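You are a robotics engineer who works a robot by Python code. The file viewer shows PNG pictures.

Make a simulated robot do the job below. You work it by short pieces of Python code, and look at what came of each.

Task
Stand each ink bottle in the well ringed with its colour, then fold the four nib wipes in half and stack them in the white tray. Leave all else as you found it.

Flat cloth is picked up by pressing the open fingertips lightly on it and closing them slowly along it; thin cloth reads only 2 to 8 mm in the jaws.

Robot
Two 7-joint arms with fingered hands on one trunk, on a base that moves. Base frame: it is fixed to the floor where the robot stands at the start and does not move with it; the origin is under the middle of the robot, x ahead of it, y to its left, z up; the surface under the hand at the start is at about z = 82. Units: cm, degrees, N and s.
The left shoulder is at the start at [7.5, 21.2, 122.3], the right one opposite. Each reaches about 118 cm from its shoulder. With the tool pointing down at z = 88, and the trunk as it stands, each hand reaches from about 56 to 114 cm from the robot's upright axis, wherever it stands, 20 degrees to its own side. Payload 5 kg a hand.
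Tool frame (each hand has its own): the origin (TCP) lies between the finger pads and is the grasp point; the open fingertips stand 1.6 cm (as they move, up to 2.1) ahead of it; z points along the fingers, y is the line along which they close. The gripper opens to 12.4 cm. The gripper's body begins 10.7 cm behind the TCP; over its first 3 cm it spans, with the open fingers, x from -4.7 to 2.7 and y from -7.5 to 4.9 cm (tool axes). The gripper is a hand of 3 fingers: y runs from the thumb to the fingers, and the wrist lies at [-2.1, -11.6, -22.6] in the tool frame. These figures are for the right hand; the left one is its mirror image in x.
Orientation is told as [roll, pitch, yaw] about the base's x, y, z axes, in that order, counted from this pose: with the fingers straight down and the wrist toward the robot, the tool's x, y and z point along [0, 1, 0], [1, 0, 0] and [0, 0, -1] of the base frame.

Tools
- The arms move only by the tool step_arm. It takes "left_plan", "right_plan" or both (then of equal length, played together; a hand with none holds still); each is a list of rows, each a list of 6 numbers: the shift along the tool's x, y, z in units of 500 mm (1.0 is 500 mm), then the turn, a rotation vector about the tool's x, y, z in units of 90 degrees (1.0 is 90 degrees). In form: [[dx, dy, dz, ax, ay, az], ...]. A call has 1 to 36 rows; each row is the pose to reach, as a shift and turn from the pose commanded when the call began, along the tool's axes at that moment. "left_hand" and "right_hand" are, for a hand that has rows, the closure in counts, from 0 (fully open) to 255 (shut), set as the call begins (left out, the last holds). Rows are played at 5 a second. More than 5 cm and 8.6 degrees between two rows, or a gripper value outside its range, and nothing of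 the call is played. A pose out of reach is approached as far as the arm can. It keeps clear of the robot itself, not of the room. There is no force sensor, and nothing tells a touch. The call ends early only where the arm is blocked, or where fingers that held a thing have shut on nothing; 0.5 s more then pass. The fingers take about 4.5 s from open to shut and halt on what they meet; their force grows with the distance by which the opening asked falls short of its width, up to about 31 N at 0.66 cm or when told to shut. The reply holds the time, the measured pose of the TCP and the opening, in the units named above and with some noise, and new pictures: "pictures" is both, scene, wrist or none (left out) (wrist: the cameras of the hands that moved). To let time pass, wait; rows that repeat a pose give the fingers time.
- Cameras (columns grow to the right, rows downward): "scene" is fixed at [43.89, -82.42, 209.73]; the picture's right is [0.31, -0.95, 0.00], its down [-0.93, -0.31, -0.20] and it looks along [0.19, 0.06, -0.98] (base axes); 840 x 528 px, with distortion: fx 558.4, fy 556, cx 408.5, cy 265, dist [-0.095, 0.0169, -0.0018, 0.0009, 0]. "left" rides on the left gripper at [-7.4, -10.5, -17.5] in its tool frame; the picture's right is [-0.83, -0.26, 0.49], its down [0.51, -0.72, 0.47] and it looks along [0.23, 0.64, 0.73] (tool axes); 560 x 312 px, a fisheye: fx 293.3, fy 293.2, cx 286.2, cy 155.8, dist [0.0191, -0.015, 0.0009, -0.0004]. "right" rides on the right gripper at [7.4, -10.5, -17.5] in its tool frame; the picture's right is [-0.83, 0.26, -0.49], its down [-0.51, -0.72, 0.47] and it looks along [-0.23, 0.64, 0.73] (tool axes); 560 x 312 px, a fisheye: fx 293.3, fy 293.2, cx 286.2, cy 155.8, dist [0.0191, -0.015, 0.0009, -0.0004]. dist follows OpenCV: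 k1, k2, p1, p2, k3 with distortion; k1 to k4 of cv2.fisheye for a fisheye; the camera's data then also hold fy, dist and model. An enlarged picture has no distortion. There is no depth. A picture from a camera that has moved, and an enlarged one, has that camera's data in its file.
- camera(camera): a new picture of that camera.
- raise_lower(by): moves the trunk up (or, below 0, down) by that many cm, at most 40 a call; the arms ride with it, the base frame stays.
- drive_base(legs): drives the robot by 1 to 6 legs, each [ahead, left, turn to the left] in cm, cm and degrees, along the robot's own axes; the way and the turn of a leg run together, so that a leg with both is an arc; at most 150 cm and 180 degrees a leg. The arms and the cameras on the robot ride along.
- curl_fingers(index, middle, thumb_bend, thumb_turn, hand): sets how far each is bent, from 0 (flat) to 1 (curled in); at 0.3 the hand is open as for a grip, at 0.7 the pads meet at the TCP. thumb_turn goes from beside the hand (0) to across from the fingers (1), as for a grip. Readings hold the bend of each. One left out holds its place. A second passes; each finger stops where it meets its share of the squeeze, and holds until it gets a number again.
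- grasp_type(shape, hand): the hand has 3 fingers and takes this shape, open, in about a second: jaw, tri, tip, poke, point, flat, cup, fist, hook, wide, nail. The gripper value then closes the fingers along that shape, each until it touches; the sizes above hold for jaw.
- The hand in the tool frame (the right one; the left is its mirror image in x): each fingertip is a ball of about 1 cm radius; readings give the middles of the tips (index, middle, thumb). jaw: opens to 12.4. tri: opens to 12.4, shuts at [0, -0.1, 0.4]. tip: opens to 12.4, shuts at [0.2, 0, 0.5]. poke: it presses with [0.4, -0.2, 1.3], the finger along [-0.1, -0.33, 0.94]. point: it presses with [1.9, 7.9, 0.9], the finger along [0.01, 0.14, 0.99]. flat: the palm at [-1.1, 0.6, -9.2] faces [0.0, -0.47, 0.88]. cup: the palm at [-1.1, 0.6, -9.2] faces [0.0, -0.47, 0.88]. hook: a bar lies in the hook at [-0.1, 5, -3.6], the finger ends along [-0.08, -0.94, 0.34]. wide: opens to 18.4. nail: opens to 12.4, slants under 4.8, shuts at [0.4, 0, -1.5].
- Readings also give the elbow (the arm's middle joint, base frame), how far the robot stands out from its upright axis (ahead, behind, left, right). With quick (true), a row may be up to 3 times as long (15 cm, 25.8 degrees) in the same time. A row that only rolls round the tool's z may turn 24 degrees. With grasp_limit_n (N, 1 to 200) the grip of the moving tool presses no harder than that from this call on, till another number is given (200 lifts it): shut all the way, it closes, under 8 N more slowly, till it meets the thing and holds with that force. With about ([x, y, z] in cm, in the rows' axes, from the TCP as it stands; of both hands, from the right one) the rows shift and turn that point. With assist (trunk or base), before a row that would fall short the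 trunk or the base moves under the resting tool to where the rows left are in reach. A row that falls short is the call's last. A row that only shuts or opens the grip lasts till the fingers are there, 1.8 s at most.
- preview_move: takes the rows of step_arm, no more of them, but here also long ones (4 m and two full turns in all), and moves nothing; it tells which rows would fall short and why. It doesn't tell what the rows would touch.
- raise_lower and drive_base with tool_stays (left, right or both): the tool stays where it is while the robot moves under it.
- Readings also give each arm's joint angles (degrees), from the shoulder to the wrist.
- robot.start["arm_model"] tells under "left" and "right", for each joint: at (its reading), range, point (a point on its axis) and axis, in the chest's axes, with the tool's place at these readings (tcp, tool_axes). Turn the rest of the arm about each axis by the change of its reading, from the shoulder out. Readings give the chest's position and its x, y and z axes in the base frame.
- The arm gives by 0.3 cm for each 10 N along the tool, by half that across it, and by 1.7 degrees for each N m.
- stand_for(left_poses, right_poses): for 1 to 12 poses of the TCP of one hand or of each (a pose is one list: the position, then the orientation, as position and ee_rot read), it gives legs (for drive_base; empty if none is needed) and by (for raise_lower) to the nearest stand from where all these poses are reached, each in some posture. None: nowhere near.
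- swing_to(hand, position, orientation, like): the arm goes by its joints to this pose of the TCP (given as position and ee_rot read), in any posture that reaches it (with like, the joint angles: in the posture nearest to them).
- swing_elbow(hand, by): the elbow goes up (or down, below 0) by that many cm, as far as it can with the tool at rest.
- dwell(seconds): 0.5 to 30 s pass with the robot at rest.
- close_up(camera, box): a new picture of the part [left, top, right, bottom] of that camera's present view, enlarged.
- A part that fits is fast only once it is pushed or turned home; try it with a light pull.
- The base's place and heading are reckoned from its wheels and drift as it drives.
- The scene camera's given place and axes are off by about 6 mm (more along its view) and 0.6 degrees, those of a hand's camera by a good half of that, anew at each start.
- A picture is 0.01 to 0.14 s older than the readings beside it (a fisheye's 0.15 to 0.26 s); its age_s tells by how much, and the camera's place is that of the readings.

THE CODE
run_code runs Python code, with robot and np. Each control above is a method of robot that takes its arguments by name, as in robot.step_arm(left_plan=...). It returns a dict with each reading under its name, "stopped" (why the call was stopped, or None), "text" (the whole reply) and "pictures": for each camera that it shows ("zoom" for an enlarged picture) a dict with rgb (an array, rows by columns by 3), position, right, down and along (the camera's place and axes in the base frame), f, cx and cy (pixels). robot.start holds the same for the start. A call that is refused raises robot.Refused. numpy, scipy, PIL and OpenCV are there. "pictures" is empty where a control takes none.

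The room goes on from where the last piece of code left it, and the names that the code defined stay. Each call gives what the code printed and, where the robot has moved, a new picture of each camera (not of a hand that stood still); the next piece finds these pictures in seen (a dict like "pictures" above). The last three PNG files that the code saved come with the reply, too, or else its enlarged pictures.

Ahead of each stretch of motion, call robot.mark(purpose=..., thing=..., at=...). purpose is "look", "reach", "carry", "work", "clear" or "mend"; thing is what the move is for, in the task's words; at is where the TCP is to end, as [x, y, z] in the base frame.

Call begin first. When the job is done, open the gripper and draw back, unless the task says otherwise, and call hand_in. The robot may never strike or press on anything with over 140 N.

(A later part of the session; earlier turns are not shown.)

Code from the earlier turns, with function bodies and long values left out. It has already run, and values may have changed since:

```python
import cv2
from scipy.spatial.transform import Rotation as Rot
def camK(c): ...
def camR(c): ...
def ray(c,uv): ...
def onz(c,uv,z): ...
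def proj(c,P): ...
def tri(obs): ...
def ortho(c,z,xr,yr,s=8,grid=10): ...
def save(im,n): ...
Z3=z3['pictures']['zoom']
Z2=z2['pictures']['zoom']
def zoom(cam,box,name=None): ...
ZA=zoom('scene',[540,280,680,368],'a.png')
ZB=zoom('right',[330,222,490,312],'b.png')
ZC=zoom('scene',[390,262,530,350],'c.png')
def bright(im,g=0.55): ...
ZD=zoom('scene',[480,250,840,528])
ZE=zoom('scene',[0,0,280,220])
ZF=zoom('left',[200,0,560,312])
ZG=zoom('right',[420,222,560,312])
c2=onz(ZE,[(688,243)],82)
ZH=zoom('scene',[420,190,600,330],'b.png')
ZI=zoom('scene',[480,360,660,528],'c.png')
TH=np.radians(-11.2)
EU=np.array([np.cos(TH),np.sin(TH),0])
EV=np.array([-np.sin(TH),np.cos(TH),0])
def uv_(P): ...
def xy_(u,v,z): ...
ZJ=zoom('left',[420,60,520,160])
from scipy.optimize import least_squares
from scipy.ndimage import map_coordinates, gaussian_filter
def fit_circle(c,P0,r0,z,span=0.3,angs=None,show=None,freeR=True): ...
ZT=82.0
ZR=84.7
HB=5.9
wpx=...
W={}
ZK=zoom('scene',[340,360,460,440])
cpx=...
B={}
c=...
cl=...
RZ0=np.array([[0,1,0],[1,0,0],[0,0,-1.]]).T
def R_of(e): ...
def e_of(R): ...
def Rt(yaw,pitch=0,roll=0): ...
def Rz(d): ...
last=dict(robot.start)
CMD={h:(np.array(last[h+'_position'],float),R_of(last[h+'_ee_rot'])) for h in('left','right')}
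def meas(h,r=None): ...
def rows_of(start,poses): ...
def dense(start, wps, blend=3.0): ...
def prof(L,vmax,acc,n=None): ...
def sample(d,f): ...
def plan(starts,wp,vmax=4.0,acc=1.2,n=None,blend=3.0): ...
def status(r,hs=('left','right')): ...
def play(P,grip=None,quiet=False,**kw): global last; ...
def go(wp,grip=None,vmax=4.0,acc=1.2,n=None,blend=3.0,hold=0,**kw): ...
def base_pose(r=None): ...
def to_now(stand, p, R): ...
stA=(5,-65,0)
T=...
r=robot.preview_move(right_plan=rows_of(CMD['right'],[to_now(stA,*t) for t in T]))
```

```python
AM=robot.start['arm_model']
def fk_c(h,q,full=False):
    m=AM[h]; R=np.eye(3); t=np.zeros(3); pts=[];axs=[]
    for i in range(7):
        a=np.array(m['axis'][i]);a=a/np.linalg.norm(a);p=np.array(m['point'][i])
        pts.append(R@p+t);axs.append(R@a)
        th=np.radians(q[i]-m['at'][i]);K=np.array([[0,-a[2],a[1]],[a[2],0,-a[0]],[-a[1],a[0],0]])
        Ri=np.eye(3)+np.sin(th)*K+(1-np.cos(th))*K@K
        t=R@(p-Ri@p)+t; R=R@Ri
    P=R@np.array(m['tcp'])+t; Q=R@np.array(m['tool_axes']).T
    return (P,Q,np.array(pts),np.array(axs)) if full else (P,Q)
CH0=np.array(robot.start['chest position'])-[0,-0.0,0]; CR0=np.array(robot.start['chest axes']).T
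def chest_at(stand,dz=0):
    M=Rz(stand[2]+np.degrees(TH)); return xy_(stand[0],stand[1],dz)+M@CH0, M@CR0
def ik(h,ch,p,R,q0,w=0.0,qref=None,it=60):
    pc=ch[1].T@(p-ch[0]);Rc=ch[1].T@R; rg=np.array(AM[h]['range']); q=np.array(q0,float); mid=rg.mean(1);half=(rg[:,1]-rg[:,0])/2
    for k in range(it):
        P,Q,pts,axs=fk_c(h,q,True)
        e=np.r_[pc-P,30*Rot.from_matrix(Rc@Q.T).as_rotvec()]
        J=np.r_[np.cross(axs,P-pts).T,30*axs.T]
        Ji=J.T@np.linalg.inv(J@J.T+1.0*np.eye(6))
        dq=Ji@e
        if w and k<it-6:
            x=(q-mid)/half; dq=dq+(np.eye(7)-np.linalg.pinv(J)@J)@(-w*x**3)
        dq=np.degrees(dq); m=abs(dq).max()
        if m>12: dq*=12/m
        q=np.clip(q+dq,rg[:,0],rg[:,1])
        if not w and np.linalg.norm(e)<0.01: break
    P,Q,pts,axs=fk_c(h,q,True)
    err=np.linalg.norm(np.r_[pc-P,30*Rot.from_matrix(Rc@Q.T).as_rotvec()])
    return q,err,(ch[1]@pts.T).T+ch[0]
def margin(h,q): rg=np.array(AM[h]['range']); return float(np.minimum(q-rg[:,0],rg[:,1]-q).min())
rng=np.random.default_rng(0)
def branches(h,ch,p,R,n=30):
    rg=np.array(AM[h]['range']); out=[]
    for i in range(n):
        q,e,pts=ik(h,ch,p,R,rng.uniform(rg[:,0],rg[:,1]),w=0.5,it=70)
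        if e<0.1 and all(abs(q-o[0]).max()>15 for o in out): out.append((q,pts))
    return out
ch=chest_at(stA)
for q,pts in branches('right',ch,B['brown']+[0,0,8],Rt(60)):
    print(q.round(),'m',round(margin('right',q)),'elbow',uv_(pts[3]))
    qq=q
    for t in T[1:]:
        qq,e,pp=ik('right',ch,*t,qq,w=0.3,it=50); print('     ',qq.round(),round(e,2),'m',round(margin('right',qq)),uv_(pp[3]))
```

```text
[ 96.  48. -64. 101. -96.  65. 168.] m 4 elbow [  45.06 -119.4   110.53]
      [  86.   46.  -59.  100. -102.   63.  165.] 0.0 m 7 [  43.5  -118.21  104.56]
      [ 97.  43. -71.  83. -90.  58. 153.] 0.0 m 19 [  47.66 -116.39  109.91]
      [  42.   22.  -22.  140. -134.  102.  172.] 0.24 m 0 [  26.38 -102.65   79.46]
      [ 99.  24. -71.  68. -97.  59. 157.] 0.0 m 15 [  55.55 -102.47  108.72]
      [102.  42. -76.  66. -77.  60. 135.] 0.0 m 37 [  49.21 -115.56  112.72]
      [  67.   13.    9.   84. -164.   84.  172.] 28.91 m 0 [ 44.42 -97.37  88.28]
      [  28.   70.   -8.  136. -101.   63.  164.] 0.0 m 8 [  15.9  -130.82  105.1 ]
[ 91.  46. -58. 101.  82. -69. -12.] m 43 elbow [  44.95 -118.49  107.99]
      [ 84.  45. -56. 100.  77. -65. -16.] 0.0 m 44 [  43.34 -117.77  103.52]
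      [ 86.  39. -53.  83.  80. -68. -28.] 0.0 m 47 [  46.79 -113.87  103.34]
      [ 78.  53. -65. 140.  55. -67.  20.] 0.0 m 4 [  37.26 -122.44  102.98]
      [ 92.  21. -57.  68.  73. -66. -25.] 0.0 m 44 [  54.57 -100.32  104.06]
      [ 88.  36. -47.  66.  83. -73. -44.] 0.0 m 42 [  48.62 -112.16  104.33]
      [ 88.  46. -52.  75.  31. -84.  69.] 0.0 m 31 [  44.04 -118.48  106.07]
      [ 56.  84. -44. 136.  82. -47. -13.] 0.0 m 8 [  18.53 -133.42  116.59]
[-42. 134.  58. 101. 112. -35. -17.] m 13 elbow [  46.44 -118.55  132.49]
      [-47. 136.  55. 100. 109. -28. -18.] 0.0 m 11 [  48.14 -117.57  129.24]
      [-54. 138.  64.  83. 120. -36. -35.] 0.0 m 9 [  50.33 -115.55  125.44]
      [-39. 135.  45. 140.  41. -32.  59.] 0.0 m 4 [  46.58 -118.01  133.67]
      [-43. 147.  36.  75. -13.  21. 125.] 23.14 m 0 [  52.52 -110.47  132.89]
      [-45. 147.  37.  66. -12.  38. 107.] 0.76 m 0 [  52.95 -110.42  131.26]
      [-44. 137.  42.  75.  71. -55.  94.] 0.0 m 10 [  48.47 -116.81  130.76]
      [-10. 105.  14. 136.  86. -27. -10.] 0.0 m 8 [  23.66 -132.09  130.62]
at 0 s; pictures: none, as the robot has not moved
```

```python
stA=(-2,-62,0); ch=chest_at(stA)
p1=B['pink']+[0,0,15]
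q1,e,pts=ik('right',ch,p1,Rt(60),[70,55,-52,125,75,-60,-5],w=0.3); print(q1,e,uv_(pts[3]))
qq=q1
for k in B:
    for t in ((B[k],Rt(60 if k!='black' else -50)),(W[k]+[0,0,3],Rt(60))):
        qq,e,pp=ik('right',ch,*t,qq,w=0.3,it=50); print(k,qq.round(),round(e,2),'m',round(margin('right',qq)),uv_(pp[3]))
pl,Rl=to_now(stA,xy_(58,-32,106),Rt(-45)); print(pl)
Pl=plan(CMD,{'left':[(CMD['left'][0]+[-4,1,7],CMD['left'][1]),(pl,Rl)]},blend=6)
print(robot.preview_move(left_plan=rows_of(CMD['left'],Pl['left']))['text'])
robot.mark(purpose='clear',thing='left hand away from the wooden box',at=pl.tolist())
play(Pl)
pr,Rr=to_now(stA,p1,Rt(60))
robot.mark(purpose='reach',thing='pink ink bottle',at=pr.tolist())
last=robot.swing_to(hand='right',position=pr.tolist(),orientation=e_of(Rr).tolist(),like=q1.tolist()); CMD['right']=(pr,Rr); status(last)
```

```text
[ 74.53  78.84 -37.65 127.15  99.3  -66.16 -16.55] 3.314843144414758e-14 [  15.73 -129.68  116.47]
black [ 92.  37. -48.  55.  26. -78.  59.] 0.0 m 37 [  42.42 -109.59  106.76]
black [ 89.  35. -47.  64.  83. -73. -45.] 0.0 m 42 [  42.1  -108.55  104.44]
orange [ 84.  46. -42.  66.  89. -77. -54.] 0.0 m 38 [  35.84 -116.09  105.05]
orange [ 95.  18. -49.  49.  75. -70. -42.] 0.0 m 41 [ 49.02 -95.29 106.1 ]
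red [ 91.  36. -40.  51.  84. -79. -59.] 0.0 m 36 [  42.19 -109.57  106.18]
red [ 96.  14. -50.  48.  73. -68. -39.] 0.0 m 37 [ 49.95 -91.72 106.34]
yellow [ 88.  34. -60.  94.  71. -66.  -9.] 0.0 m 49 [  42.18 -107.09  102.68]
yellow [ 95.  21. -46.  49.  77. -72. -47.] 0.0 m 43 [ 48.14 -98.23 106.22]
blue [ 84.  44. -57. 101.  75. -65. -13.] 0.0 m 43 [  36.76 -114.1   103.11]
blue [ 95.  26. -41.  41.  78. -76. -59.] 0.0 m 39 [  47.12 -101.93  107.49]
brown [ 85.  40. -53.  87.  79. -68. -26.] 0.0 m 47 [  38.97 -111.73  103.15]
brown [ 89.  32. -49.  67.  81. -71. -39.] 0.0 m 44 [  43.34 -106.4   104.09]
green [ 61.  71. -37. 113.  92. -60. -31.] 0.0 m 31 [  17.3  -127.78  109.18]
green [ 94.  24. -43.  46.  78. -74. -52.] 0.0 m 41 [  47.44 -100.39  106.56]
pink [ 53.  76. -34. 125.  87. -55. -22.] 0.0 m 19 [  14.03 -129.02  111.07]
pink [ 90.  29. -51.  68.  78. -70. -34.] 0.0 m 45 [  44.78 -103.62  103.82]
purple [ 78.  54. -61. 131.  63. -64.  10.] 0.0 m 13 [  30.14 -119.94  103.79]
purple [ 92.  25. -54.  68.  76. -68. -29.] 0.0 m 47 [  46.35 -100.47  103.99]
[ 60.1   29.68 106.  ]
every row is in reach
left fingertips at the last pose, as now bent (base frame): [[64.5, 24.0, 105.6], [66.3, 25.7, 105.5], [55.0, 34.8, 105.8]]
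left uv [ 53.16  40.78 106.02] rot [0.0, -0.1, -45.2] w 12.38 q [80.5, 74.4, -38.3, 123.8, 90.2, -70.4, -0.3] elb [  7.72  69.52 115.3 ] tips [[-0.89, 7.12, 0.4], [1.57, 7.18, 0.54], [-0.05, -7.2, 0.15]]
t 3.7 stopped None base [-0.0, -0.11, -0.2] chest [5.75, -0.0, 123.25]
left uv [ 53.21  40.76 105.99] rot [0.0, 0.0, -45.2] w 12.38 q [81.4, 74.7, -39.7, 123.8, 90.3, -69.9, -0.2] elb [  7.67  69.5  115.7 ] tips [[-0.89, 7.12, 0.4], [1.57, 7.18, 0.54], [-0.05, -7.2, 0.15]]
right uv [ 59.5  -17.91 102.93] rot [0.2, 0.0, 59.7] w 12.38 q [72.3, 78.9, -35.3, 127.1, 99.4, -66.5, -16.6] elb [ 30.19 -63.04 116.29] tips [[0.92, 7.13, 0.38], [-1.57, 7.2, 0.43], [0.08, -7.14, 0.21]]
t 8.4 stopped None base [-0.0, -0.11, -0.2] chest [5.75, -0.02, 123.34]
at 8 s; pictures: scene, right, left
```

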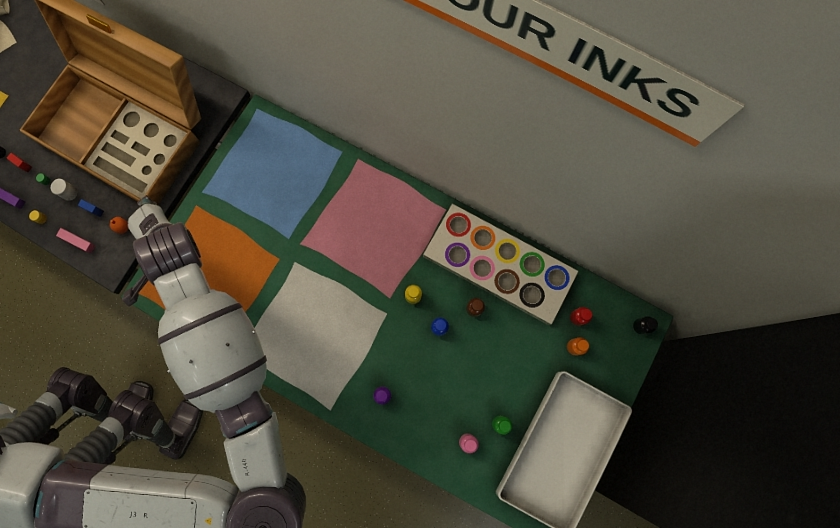

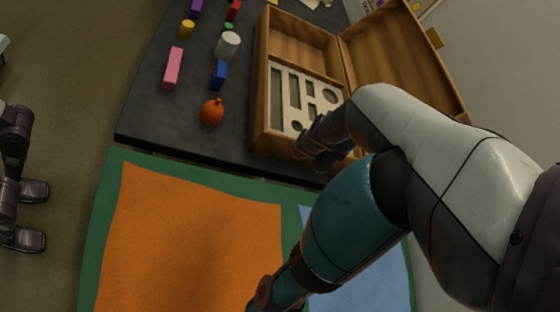

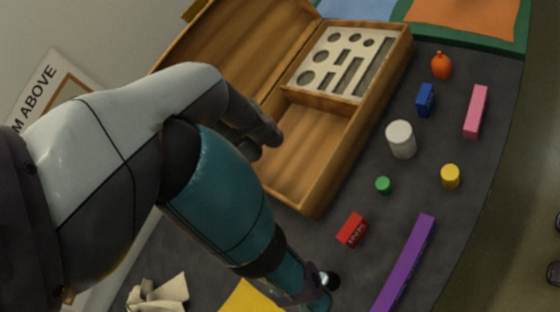

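```python
S1=seen['scene'];R1=seen['right'];L1=seen['left']
ZW=zoom('scene',[200,90,480,420])
def drive_to(stand,**kw):
    global last
    b=base_pose(); s=xy_(stand[0],stand[1],0); phi=np.radians(stand[2]+np.degrees(TH)-b[2])
    d=(Rz(-b[2])@(s-np.array([b[0],b[1],0])))[:2]
    if abs(phi)>1e-4:
        M=np.array([[np.sin(phi),-(1-np.cos(phi))],[1-np.cos(phi),np.sin(phi)]])/phi; d=np.linalg.solve(M,d)
    leg=[float(d[0]),float(d[1]),float(np.degrees(phi))]; print('leg',np.round(leg,1))
    last=robot.drive_base(legs=[leg],**kw); b2=base_pose(); M=Rz(b2[2]-b[2])
    for h in CMD:
        if kw.get('tool_stays') in (h,'both'): continue
        p,R=CMD[h]; CMD[h]=(M@(p-[b[0],b[1],0])+[b2[0],b2[1],0],M@R)
    status(last); print('stand',uv_([b2[0],b2[1],0]),b2[2]-np.degrees(TH),'cmd-meas',[CMD[h][0]-meas(h)[0] for h in CMD])
    return last
robot.mark(purpose='reach',thing='pink ink bottle',at=p1.tolist())
drive_to(stA)
```

```text
leg [ -8.  -61.5 -11. ]
left uv [ 58.75 -34.15 106.04] rot [0.1, 0.0, -56.2] w 12.38 q [81.4, 74.6, -39.7, 123.8, 90.3, -69.9, -0.2] elb [ 19.61   2.87 115.7 ] tips [[-0.89, 7.12, 0.4], [1.57, 7.18, 0.54], [-0.05, -7.2, 0.15]]
right uv [ 53.66 -92.93 102.92] rot [0.0, 0.0, 48.6] w 12.38 q [72.2, 79.0, -35.3, 127.2, 99.1, -66.3, -16.5] elb [  16.37 -131.54  116.3 ] tips [[0.92, 7.13, 0.38], [-1.57, 7.2, 0.43], [0.08, -7.14, 0.21]]
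t 14.3 stopped None base [-13.99, -62.55, -11.1] chest [-8.05, -63.59, 123.35]
stand [ -1.57 -64.08   0.  ] 0.09999999999999964 cmd-meas [array([-0.34,  0.25, -0.04]), array([-0.17,  0.18, -0.02])]
at 14 s; pictures: scene, right, left, 022_zoom.png
```

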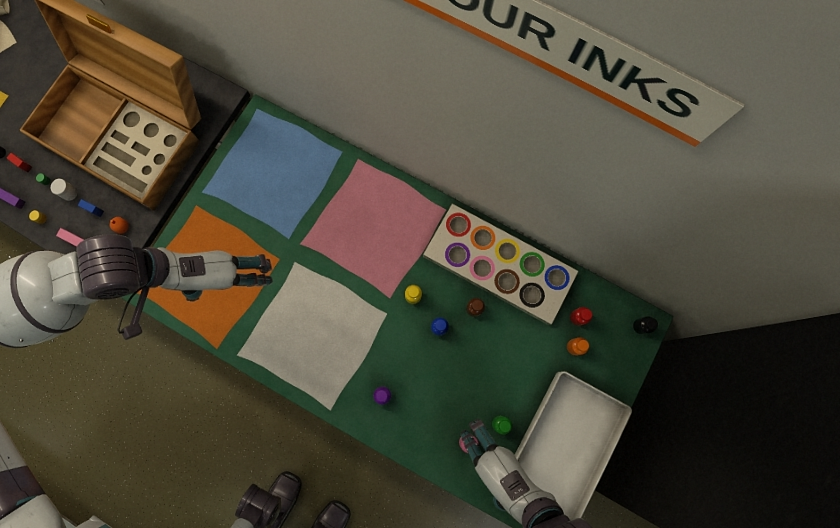

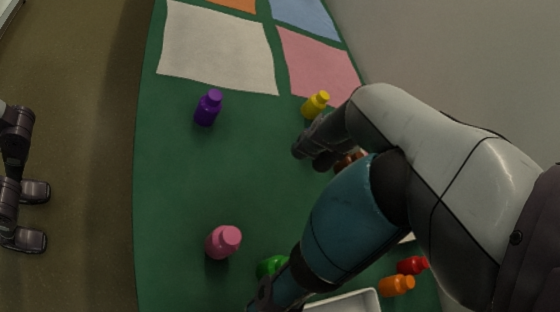

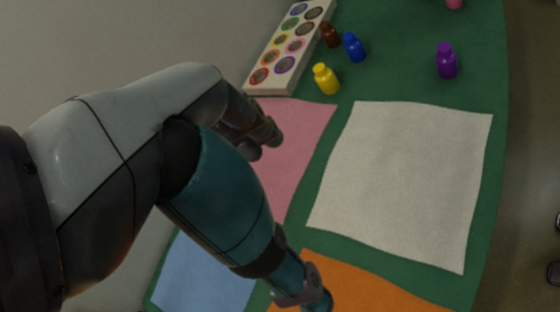

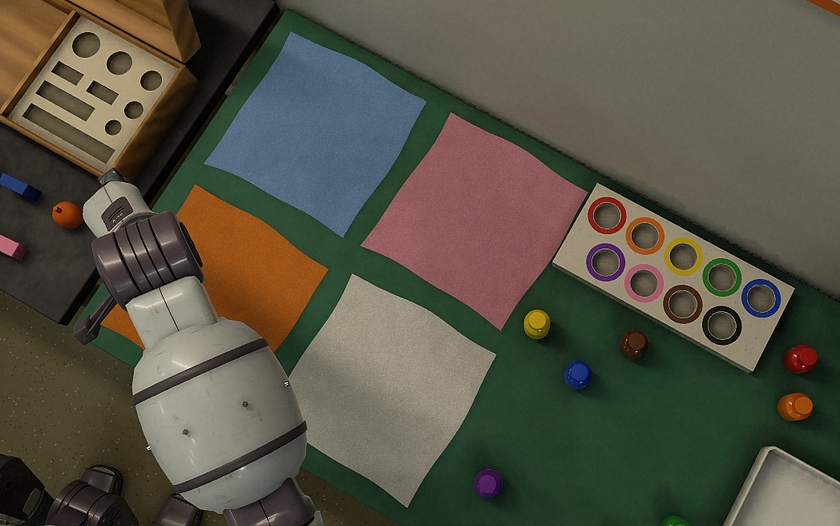

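```python
S2=seen['scene'];R2=seen['right'];L2=seen['left']
for h in CMD: CMD[h]=meas(h)
def zoom_at(cam,full,P,half=45,name=None):
    q=proj(full,P); H,Wd=full['rgb'].shape[:2]
    hx=half*(1.6 if cam=='scene' else 1); hy=half
    x=np.clip(q[0],hx,Wd-hx);y=np.clip(q[1],hy,H-hy)
    return zoom(cam,[x-hx,y-hy,x+hx,y+hy],name)
def draw_circ(im,c,P,r,col=(0,255,255),step=10):
    a=np.radians(np.arange(0,360,step)); q=proj(c,np.array(P)+r*np.c_[np.cos(a),np.sin(a),0*a])
    for p in q:
        if abs(p).max()<5000: cv2.circle(im,(int(round(p[0])),int(round(p[1]))),1,col,-1)
ims=[];ZZ={}
for k in('pink','purple','yellow','orange'):
    z=zoom_at('right',R2,B[k]-[0,0,3],40); ZZ[k]=z; im=z['rgb'].copy(); draw_circ(im,z,B[k],1.2); draw_circ(im,z,B[k]-[0,0,HB],1.9); ims.append(im)
save(np.vstack([np.hstack(ims[:2]),np.hstack(ims[2:])]),'a.png')
ZL=zoom('left',[235,0,375,110]); save(bright(ZL['rgb'],.8),'b.png')
```

```text
at 14 s; pictures: a.png, b.png
```

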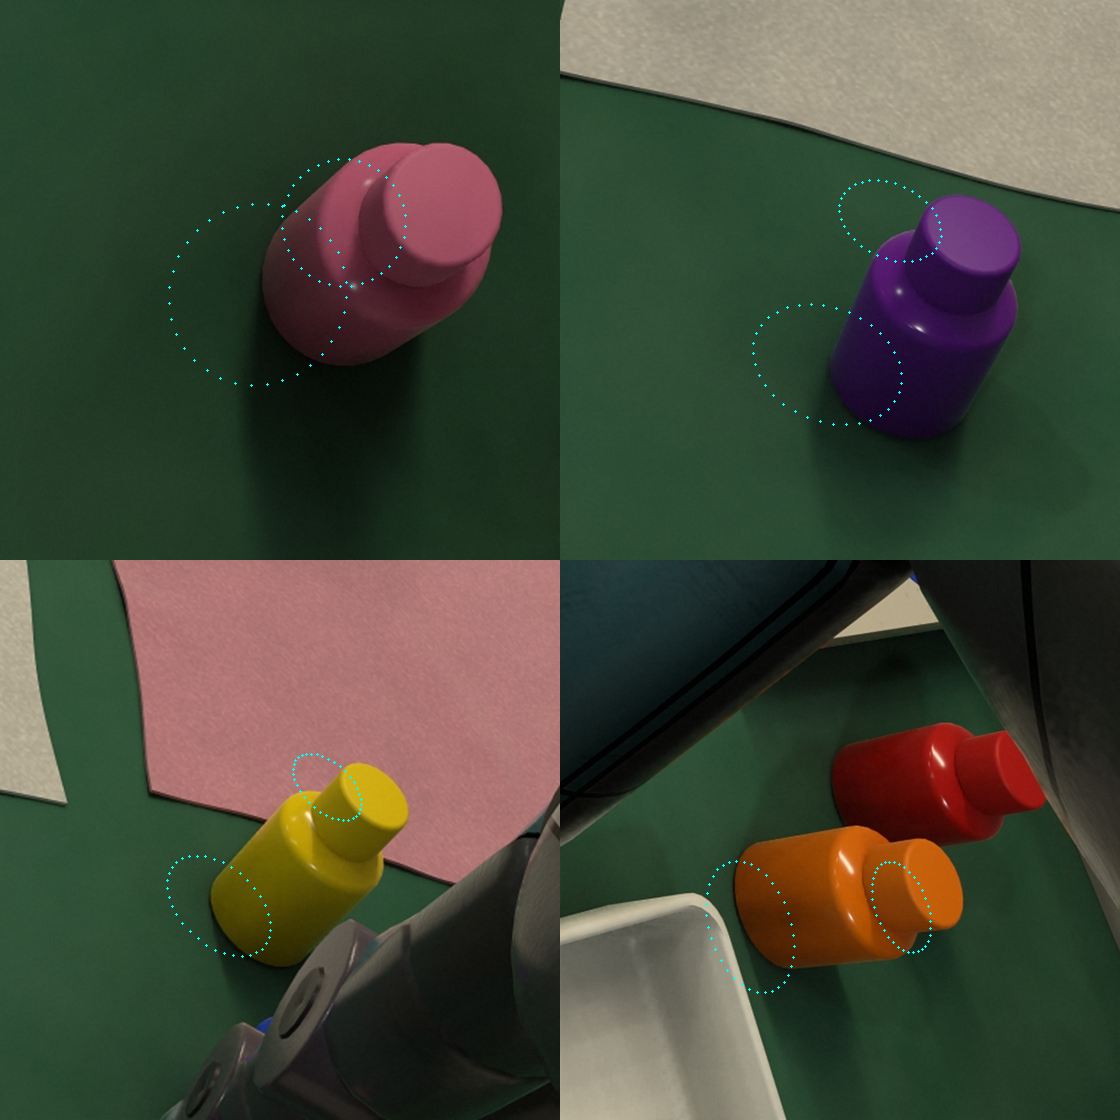

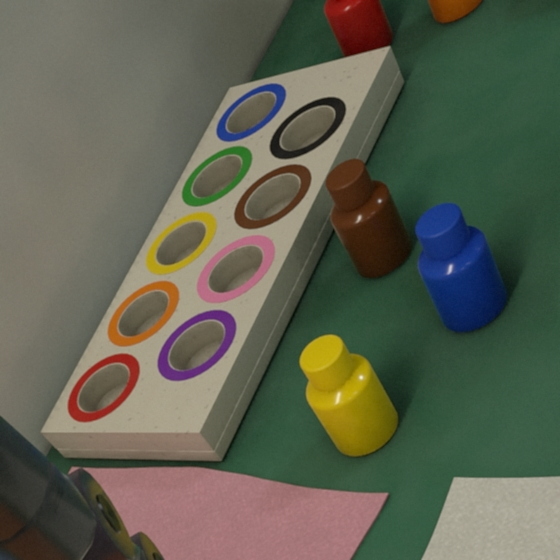

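```python
capobs={'pink':(443,204),'purple':(408,234),'yellow':(374,236),'orange':(373,324)}
C0=xy_(75,-80,0)
def T_(P,t): return (np.array(P)-C0)@Rz(t[3]).T+C0+np.array(t[:3])
def res(t): return np.concatenate([proj(ZZ[k],T_(B[k],t))-np.array(p) for k,p in capobs.items()])
s=least_squares(res,[0,0,0,0]); TR=s.x; print('right',TR,uv_(TR[:3]),s.fun)
lobs={'blue':(251,111),'black':(308,128),'green':(217,176),'brown':(273,196),'yellow':(181,243),'pink':(236,269),'orange':(144,313),'purple':(197,345),'red':(104,387)}
def resl(t): return np.concatenate([proj(ZL,T_(W[k],t)+[0,0,t[4]])-np.array(p) for k,p in lobs.items()]+[proj(ZL,T_(B[k],t))-np.array(p) for k,p in {'yellow':(322,355),'blue':(439,222),'brown':(345,174)}.items()])
s=least_squares(resl,[0,0,0,0,0]); TL=s.x; print('left',TL,uv_(TL[:3]),s.fun)
ims=[]
for k in('pink','purple','yellow','orange'):
    z=ZZ[k]; im=z['rgb'].copy(); P=T_(B[k],TR); draw_circ(im,z,P,1.2); draw_circ(im,z,P-[0,0,HB],1.9); draw_circ(im,z,P-[0,0,1.5],1.2,(255,255,255)); draw_circ(im,z,P-[0,0,2.0],1.9,(255,0,0)); ims.append(im)
save(np.vstack([np.hstack(ims[:2]),np.hstack(ims[2:])]),'a.png')
for a,b in (((205,432),(220,461)),((389,46),(404,80))):
    P=onz(ZL,a,ZR+TL[2]+TL[4]); hs=np.arange(1,5,.02); print('rack h',hs[np.argmin([np.linalg.norm(proj(ZL,P-[0,0,h])-b) for h in hs])])
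```

```text
right [ 2.04 -0.12 -0.2   0.15] [ 2.02  0.28 -0.2 ] [-1.35  0.66  1.48  0.04 -0.22 -0.16  0.45 -0.89]
left [ 1.3  -1.    0.75  0.01 -0.07] [ 1.47 -0.72  0.75] [ 0.79  1.46  0.34  0.27  0.33 -0.06  0.03  0.59  0.17 -0.35 -0.29 -0.36 -0.91 -0.19 -0.67 -0.18 -1.17 -0.11 -0.1  -1.14  0.41 -0.47  0.99  0.98]
rack h 2.4200000000000013
rack h 2.6800000000000015
at 14 s; pictures: a.png
```

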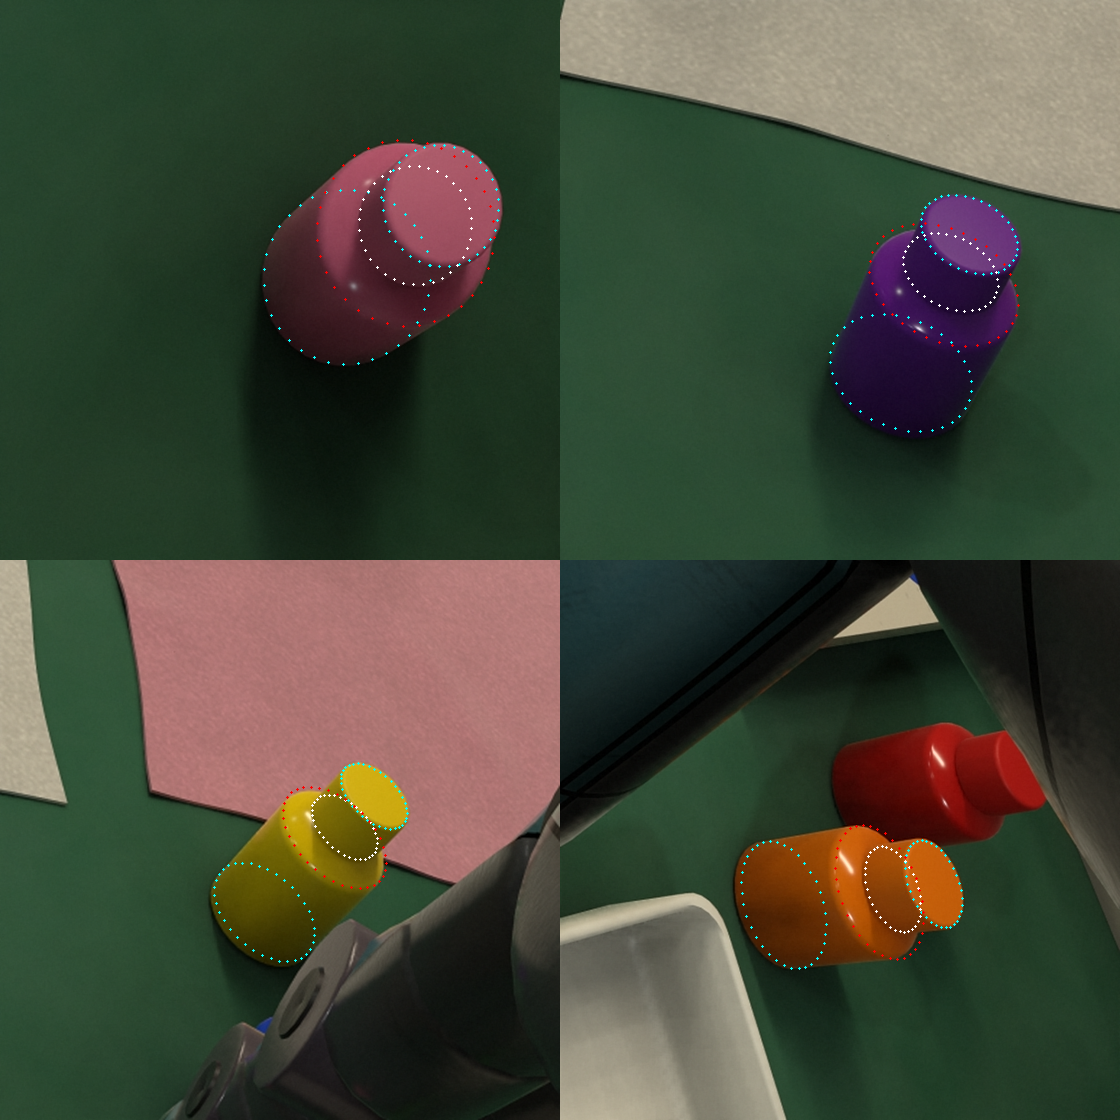

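```python
HB=6.2
CAPT=np.array([-0.37,0.15,0.0])   # cap top centre in the tool frame when gripped
def tcp_for(Ptop,R,capt=None): return np.array(Ptop)-R@(CAPT if capt is None else capt)
Pp=T_(B['pink'],TR); R=Rt(60); tgt=tcp_for(Pp,R)+[0,0,0.3]
robot.mark(purpose='reach',thing='pink ink bottle',at=tgt.tolist())
r=go({'right':[(tgt+[0,0,5],R),(tgt,R)]},grip={'right':150},n=13,pictures='wrist')
Rf=r['pictures']['right']; z=zoom_at('right',Rf,Pp-[0,0,2],60); im=z['rgb'].copy()
draw_circ(im,z,Pp,1.2); draw_circ(im,z,Pp-[0,0,HB],1.9)
def draw_tips(im,c,h):
    p,R=meas(h)
    for t in last[h+'_fingertips']:
        P=p+R@np.array(t); q=proj(c,P); rad=c['f']/((P-c['position'])@np.array(c['along']))
        cv2.circle(im,(int(q[0]),int(q[1])),int(rad),(255,255,0),1)
draw_tips(im,z,'right'); save(im,'a.png')
```

```text
right uv [ 54.65 -90.4   87.95] rot [0.0, 0.0, 48.7] w 5.03 q [60.8, 74.0, -42.0, 125.2, 85.0, -55.3, -18.1] elb [  17.03 -130.27  110.71] tips [[0.78, 3.57, 0.51], [-1.48, 3.5, 0.49], [-0.06, -3.55, 0.4]]
t 17.1 stopped None base [-13.98, -62.53, -11.1] chest [-7.97, -63.54, 123.35]
at 17 s; pictures: scene, right, a.png
```

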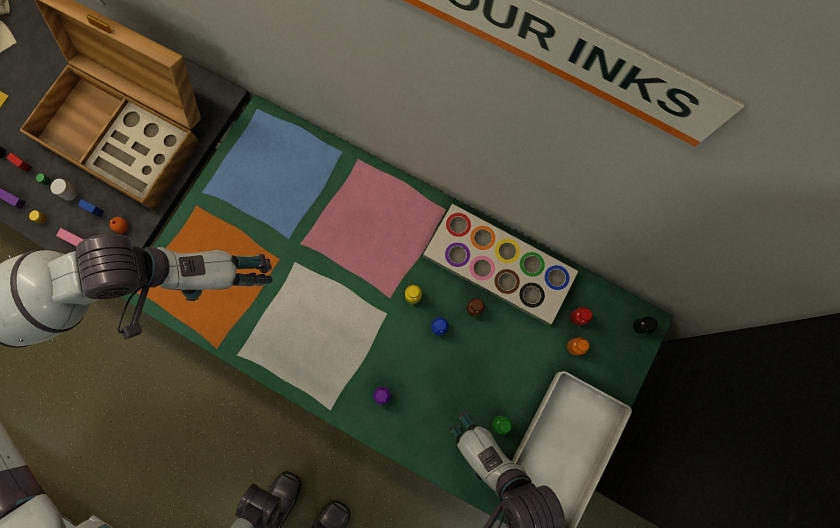

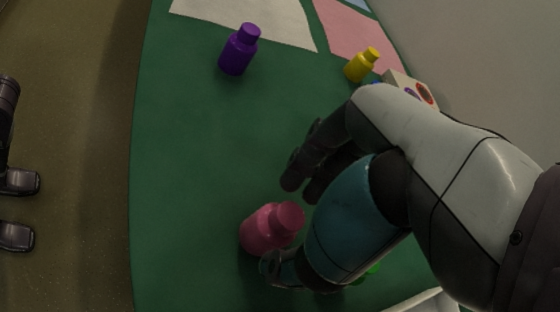

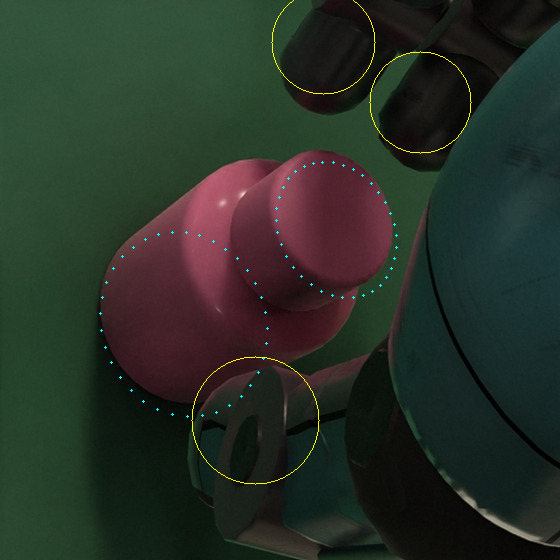

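```python
ZP=z
DC={'right':np.array([-0.08,-0.40,0.0]),'left':np.zeros(3)}   # camera shift along its right, down, along
CAMT={'right':np.array([[-0.83,0.26,-0.49],[-0.51,-0.72,0.47],[-0.23,0.64,0.73]])}
def fix(c,h='right'):
    c=dict(c); c['position']=np.array(c['position'])+DC[h]@np.array([c['right'],c['down'],c['along']]); return c
print(ZP['right'],Rf['right'])
X,e=tri([(fix(ZP),(334,219)),(fix(ZZ['pink']),(443,204))]); p,R=meas('right'); print(X,e,'tool',R.T@(X-p))
for zz in (87.5,87.7,87.9,88.1,88.3):
    P,r,e=fit_circle(fix(ZP),onz(fix(ZP),(334,219),zz),1.2,zz,span=0.12); print(zz,R.T@(P-p),round(r,3),round(e,3))
print('purple',tri([(fix(Rf),(250,29)),(fix(ZZ['purple']),(408,234))]))
```

```text
[ 0.8  -0.35  0.49] [ 0.8  -0.35  0.49]
[ 36.45 -99.06  87.73] [0.08, 0.08] tool [-0.15  0.43  0.22]
87.5 [-0.16  0.67  0.45] 1.241 0.009
87.7 [-0.07  0.55  0.25] 1.227 0.006
87.9 [0.02 0.43 0.05] 1.214 0.009
88.1 [ 0.1   0.31 -0.15] 1.2 0.007
88.3 [ 0.19  0.19 -0.35] 1.186 0.007
purple (array([ 40.37, -77.69,  87.55]), [0.08, 0.08])
at 17 s; pictures: none, as the robot has not moved
```

```python
CAPT=np.array([-0.35,0.15,-0.3]); R=Rt(60)
p,Rm=meas('right'); Pp=p+Rm@np.array([-0.05,0.5,0.15]); tgt=tcp_for(Pp,R)
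robot.mark(purpose='reach',thing='pink ink bottle',at=tgt.tolist())
r=go({'right':[(tgt,R)]},grip={'right':255},n=2,hold=6,grasp_limit_n=10,pictures='wrist')
Rf=fix(r['pictures']['right']); z=fix(zoom_at('right',Rf,Pp-[0,0,2],60)); im=z['rgb'].copy()
draw_circ(im,z,Pp,1.2); draw_circ(im,z,Pp-[0,0,HB],1.9); draw_tips(im,z,'right'); save(bright(im,.7),'a.png'); ZG1=z; PG1=meas('right')
```

```text
right uv [ 54.63 -89.9   87.49] rot [0.0, -0.1, 48.7] w 1.75 q [60.6, 73.3, -42.3, 125.4, 83.9, -55.3, -17.5] elb [  17.3  -130.09  110.29] tips [[0.93, 1.7, 0.49], [-1.63, 2.05, 0.48], [-0.04, -2.05, 0.44]]
t 19.2 stopped None base [-13.97, -62.53, -11.1] chest [-7.97, -63.53, 123.35]
at 19 s; pictures: scene, right, a.png
```

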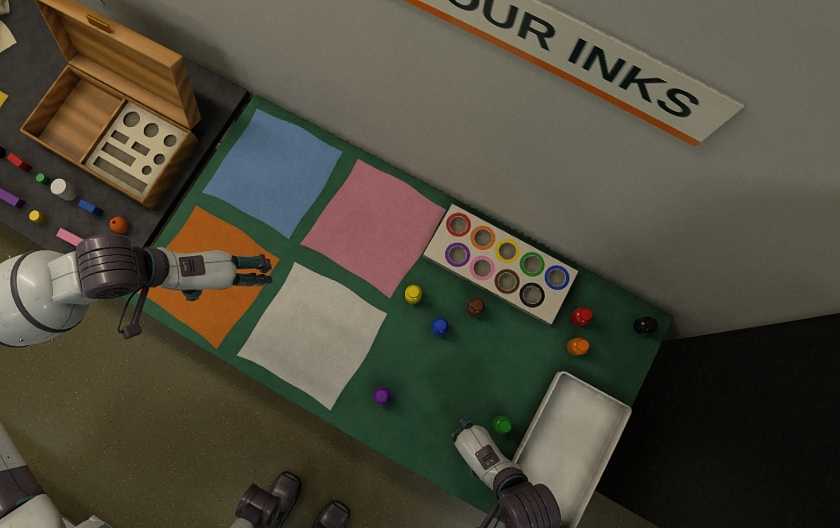

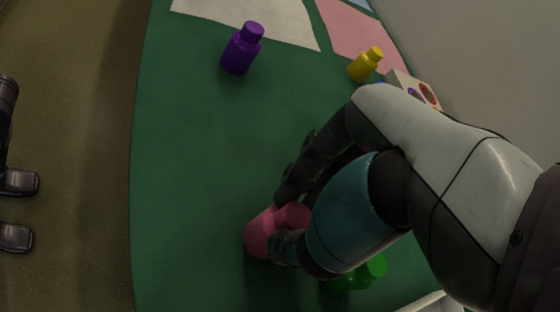

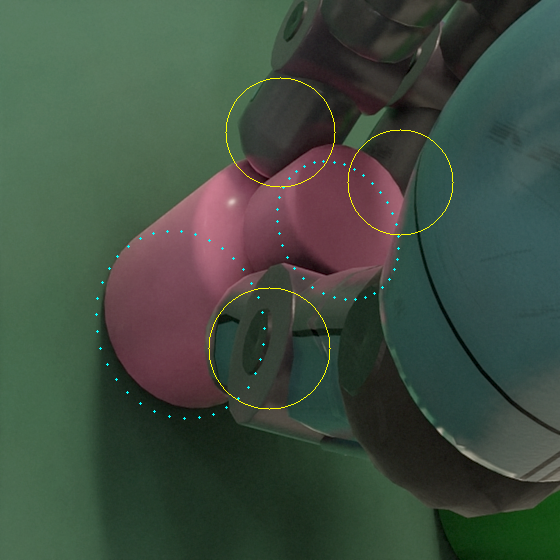

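```python
def circum(h='right'):
    t=np.array(last[h+'_fingertips'])[:,:2]; s=least_squares(lambda p:np.hypot(*(t-p[:2]).T)-p[2],[0,0,2.2]); return s.x
print(circum())
z=fix(zoom_at('right',Rf,Pp-[0,0,2],60)); ZG1=z; save(bright(z['rgb'],.7),'g.png')
ZGRIP=CMD['right'][0][2]
TR2=TR.copy(); TR2[:3]+=Pp-T_(B['pink'],TR); print(TR2)
Wp=T_(W['pink'],TR2); R=Rt(60); tg=tcp_for(Wp,R,np.array([-0.45,0.15,0])); tg[2]=ZGRIP+3.8
p0=CMD['right'][0]
robot.mark(purpose='carry',thing='pink ink bottle',at=tg.tolist())
r=go({'right':[(p0+[0,0,9],R),(np.r_[tg[:2],ZGRIP+9],R),(tg,R)]},blend=3.5,hold=1,pictures='both')
Rf=fix(r['pictures']['right']); z=fix(zoom_at('right',Rf,Wp+[0,0,1],55)); im=z['rgb'].copy()
draw_circ(im,z,Wp,2.9); save(bright(im,.8),'a.png'); ZW1=z
```

```text
[-0.59  0.09  2.21]
[ 2.07  0.48 -0.1   0.15]
right uv [ 90.37 -73.77  91.24] rot [0.0, 0.0, 48.8] w 1.64 q [92.8, 26.4, -51.6, 67.4, 76.9, -71.3, -31.4] elb [  47.13 -103.63  105.5 ] tips [[0.91, 1.77, 0.47], [-1.65, 1.67, 0.37], [0.06, -1.85, 0.35]]
t 23.0 stopped None base [-13.97, -62.53, -11.1] chest [-7.99, -63.49, 123.44]
at 23 s; pictures: scene, right, g.png, a.png
```

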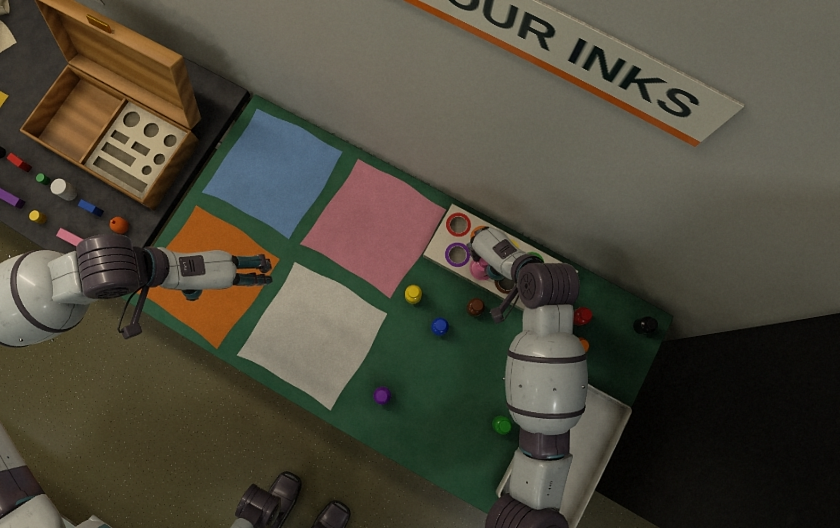

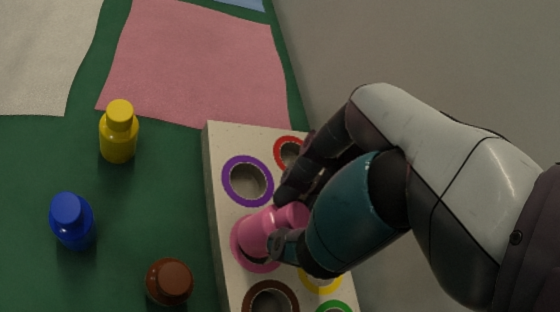

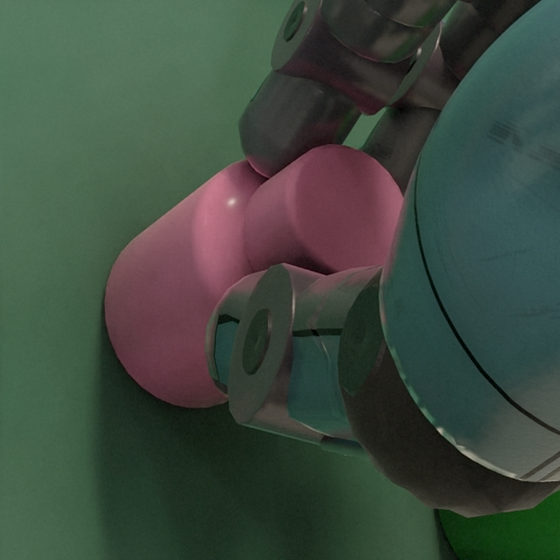

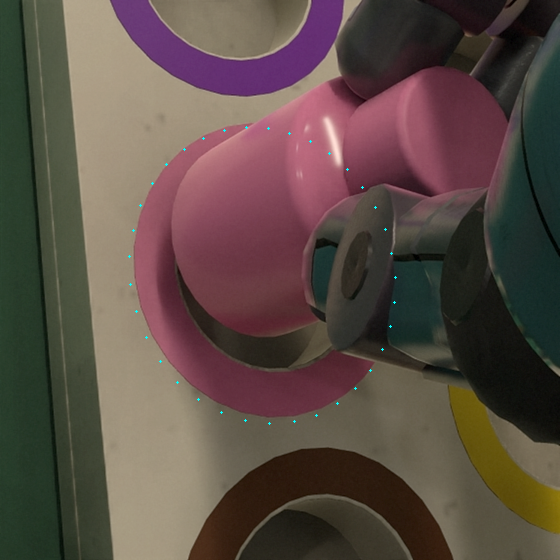

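```python
RB=1.88
def bottle_pts(c,base,ax,parts='held'):
    # visible outline points of a bottle: list of (3D point, inward 3D point)
    ax=ax/np.linalg.norm(ax); v=np.array(c['position'])-base; e1=v-(v@ax)*ax; dd=np.linalg.norm(e1); e1/=dd; e2=np.cross(ax,e1)
    out=[]
    def ring(r,h,a): d=np.cos(a)*e1+np.sin(a)*e2; out.append((base+h*ax+r*d,base+h*ax+(r-0.1)*d))
    at=np.arccos(RB/dd); ac=np.arccos(1.2/dd)
    for a in np.linspace(-at,at,25): ring(RB,0.05,a)
    for h in np.linspace(0.4,3.7,12): ring(RB,h,-at)
    for h in (np.linspace(0.3,0.9,3) if parts=='held' else np.linspace(0.4,3.7,12)): ring(RB,h,at)
    for a in (np.radians(np.linspace(-85,-185,12)) if parts=='held' else np.radians(np.linspace(-85,-275,20))): ring(1.19,HB-0.04,a)
    for h in np.linspace(HB-1.1,HB-0.3,3): ring(1.2,h,-ac)
    return np.array([o[0] for o in out]),np.array([o[1] for o in out])
def edge_search(im,q,nrm,span):
    ts=np.arange(-span,span+.01,0.5); out=[]
    for p,n in zip(q,nrm):
        t=np.array([-n[1],n[0]]); v=0
        for o in (-2,0,2):
            Q=p+np.outer(ts,n)+o*t
            v=v+np.stack([map_coordinates(im[...,i],[Q[:,1],Q[:,0]],order=1,mode='nearest') for i in range(3)],-1)
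        g=np.linalg.norm(np.gradient(v,axis=0),axis=1)*np.exp(-0.5*(ts/span)**2); out.append(p+ts[np.argmax(g)]*n)
    return np.array(out)
def normals(q,qi):
    n=[]
    for i in range(len(q)):
        cand=[q[j]-q[i] if j>i else q[i]-q[j] for j in (i-1,i+1) if 0<=j<len(q)]
        m=min(np.linalg.norm(x) for x in cand); t=sum(x/np.linalg.norm(x) for x in cand if np.linalg.norm(x)<2.2*m)
        t=t/np.linalg.norm(t); n.append([t[1],-t[0]])
    return np.array(n)
def fit_bottle(c,base0,tilt0=(0,0),parts='held',free_tilt=True,zfix=None,show=None,spans=(22,12,6,4)):
    im=np.stack([gaussian_filter((c['rgb'][...,i]/255.)**0.6,1.0) for i in range(3)],-1)
    x=np.r_[base0,tilt0].astype(float)
    mk=lambda x:bottle_pts(c,x[:3],np.array([x[3],x[4],1.]),parts)
    for sp in spans:
        P,Pi=mk(x); q=proj(c,P); n=normals(q,None); E=edge_search(im,q,n,sp)
        def f(x):
            r=((proj(c,mk(x)[0])-E)*n).sum(1)
            return np.r_[r,(x[3:]-tilt0)*(2 if free_tilt else 3000),[0 if zfix is None else (x[2]-zfix)*100]]
        s=least_squares(f,x,loss='soft_l1',f_scale=1.0 if sp<10 else 2.0); x=s.x
    if show is not None:
        for p in proj(c,mk(x)[0]): cv2.circle(show,(int(round(p[0])),int(round(p[1]))),1,(0,255,255),-1)
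        for p in E: cv2.circle(show,(int(round(p[0])),int(round(p[1]))),1,(255,255,0),-1)
    return x,float(np.median(abs(s.fun[:-3])))
ims=[]
for c,(p,R) in ((ZG1,PG1),(ZW1,meas('right'))):
    im=bright(c['rgb'],.8); x,e=fit_bottle(c,p+R@np.array([-0.3,0.3,5.8]),show=im); ax=np.array([x[3],x[4],1]);ax/=np.linalg.norm(ax)
    print('base',x[:3],'tool base',R.T@(x[:3]-p),'top',R.T@(x[:3]+HB*ax-p),'tilt',np.degrees(x[3:]),e); ims.append(im)
im=bright(ZP['rgb'],.8); x,e=fit_bottle(fix(ZP),Pp-[0,0,HB],show=im,parts='held'); print(x,e); ims.append(im)
im=bright(ZZ['pink']['rgb'],.8); x,e=fit_bottle(fix(ZZ['pink']),Pp-[0,0,HB],show=im,parts='all'); print(x,e); ims.append(im)
save(np.vstack([np.hstack(ims[:2]),np.hstack(ims[2:])]),'a.png')
```

```text
base [ 36.43 -98.86  81.97] tool base [-0.26  0.14  5.52] top [-0.25  0.3  -0.68] tilt [0.83 1.08] 0.08428515240183165
code18:8: RuntimeWarning: invalid value encountered in arccos
  at=np.arccos(RB/dd); ac=np.arccos(1.2/dd)
base [ 74.12 -89.66  85.54] tool base [0.32 0.06 5.7 ] top [-0.42  0.5  -0.44] tilt [ 7.93 -1.55] 0.14236061585814808
[ 36.41 -98.93  81.61   0.     0.  ] 0.3240027656638294
[ 36.21 -99.24  82.21  -0.     0.  ] 0.054562625485629776
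at 23 s; pictures: a.png
```

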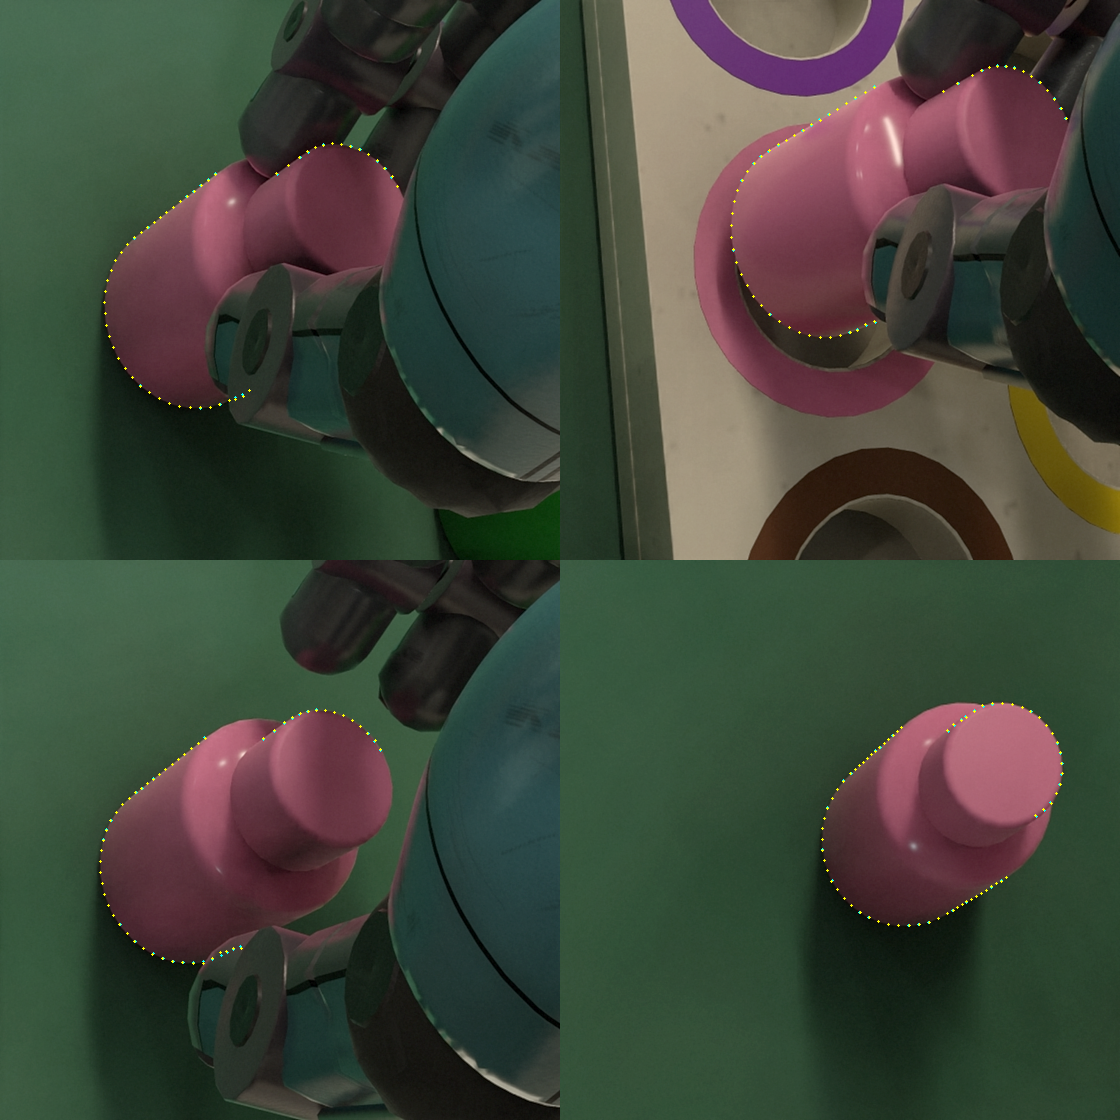

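```python
def samp(im,Q): return np.stack([map_coordinates(im[...,i],[Q[:,1],Q[:,0]],order=1,mode='nearest') for i in range(3)],-1)
def fit_rack(cs,t0,show=None,spans=(25,12,5,3),key=None,freeang=True):
    ims=[np.stack([gaussian_filter((c['rgb'][...,i]/255.)**0.6,1.0) for i in range(3)],-1) for c in cs]
    a=np.radians(np.arange(0,360,6)); D=np.c_[np.cos(a),np.sin(a),0*a]
    P0=np.concatenate([W[k]+2.9*D for k in W]); Po=np.concatenate([W[k]+3.12*D for k in W]); Pi=np.concatenate([W[k]+2.55*D for k in W]); t=np.array(t0,float)
    for sp in spans:
        dat=[]
        for c,im in zip(cs,ims):
            H,Wd=im.shape[:2]; q=proj(c,T_(P0,t)); qo=proj(c,T_(Po,t)); qi=proj(c,T_(Pi,t))
            tg=(np.roll(q.reshape(9,-1,2),-1,1)-np.roll(q.reshape(9,-1,2),1,1)).reshape(-1,2); n=np.c_[tg[:,1],-tg[:,0]]; n/=np.linalg.norm(n,axis=1,keepdims=True); n*=np.sign(((qo-q)*n).sum(1))[:,None]
            ok=np.where((q[:,0]>8)&(q[:,0]<Wd-8)&(q[:,1]>8)&(q[:,1]<H-8))[0]; idx=[];E=[]
            ts=np.arange(-sp-5,sp+5.01,0.5)
            for i in ok:
                v=samp(im,q[i]+np.outer(ts,n[i])); 
                rack=(v.mean(1)>0.42)&(abs(v[:,0]-v[:,1])<0.075)&(v[:,1]-v[:,2]>0.015)&(v[:,1]-v[:,2]<0.15)&(v[:,0]>=v[:,1]-0.005)
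                g=np.linalg.norm(np.gradient(v,axis=0),axis=1); sc=np.zeros(len(ts))
                sc[10:-10]=(g[10:-10]*rack[18:-2]*(~rack[2:-18]))
                if sc.max()>0.008: idx.append(i);E.append(q[i]+ts[np.argmax(sc)]*n[i])
            if idx: dat.append((c,np.array(idx),np.array(E),n[idx]))
        f=lambda t:np.concatenate([((proj(c,T_(P0[idx],t))-E)*n).sum(1) for c,idx,E,n in dat]+[[(t[3]-t0[3])*(3 if freeang else 100)]])
        s=least_squares(f,t,loss='cauchy',f_scale=max(0.7,sp/8)); t=s.x
    if show is not None:
        c,idx,E,n=dat[0]
        for p in proj(c,T_(P0,t)):
            if abs(p).max()<3000: cv2.circle(show,(int(round(p[0])),int(round(p[1]))),1,(255,255,255),-1)
        for p in E: cv2.circle(show,(int(round(p[0])),int(round(p[1]))),1,(255,0,0),-1)
    return t,float(np.median(abs(s.fun))),len(s.fun)
ZW2=fix(zoom('right',[170,130,352,312]))
im=bright(ZW1['rgb'],.8); t,e,n=fit_rack([ZW1],TR2,show=im); print(t,e,n,T_(W['pink'],t))
im2=bright(ZW2['rgb'],.8); t2,e,n=fit_rack([ZW2],TR2,show=im2); print(t2,e,n,T_(W['pink'],t2))
ZS=zoom('scene',[420,210,560,298]); save(bright(ZS['rgb'],.8),'b.png')
save(np.hstack([im,im2]),'a.png')
ZL2=zoom('left',[245,0,335,90]); save(bright(ZL2['rgb'],.8),'c.png')
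```

```text
[ 2.25  0.49 -0.22  0.48] 0.46921058100564994 93 [ 74.84 -90.11  84.48]
[ 2.23  0.49 -0.19  0.41] 0.46729347482918765 201 [ 74.83 -90.12  84.51]
at 23 s; pictures: b.png, a.png, c.png
```

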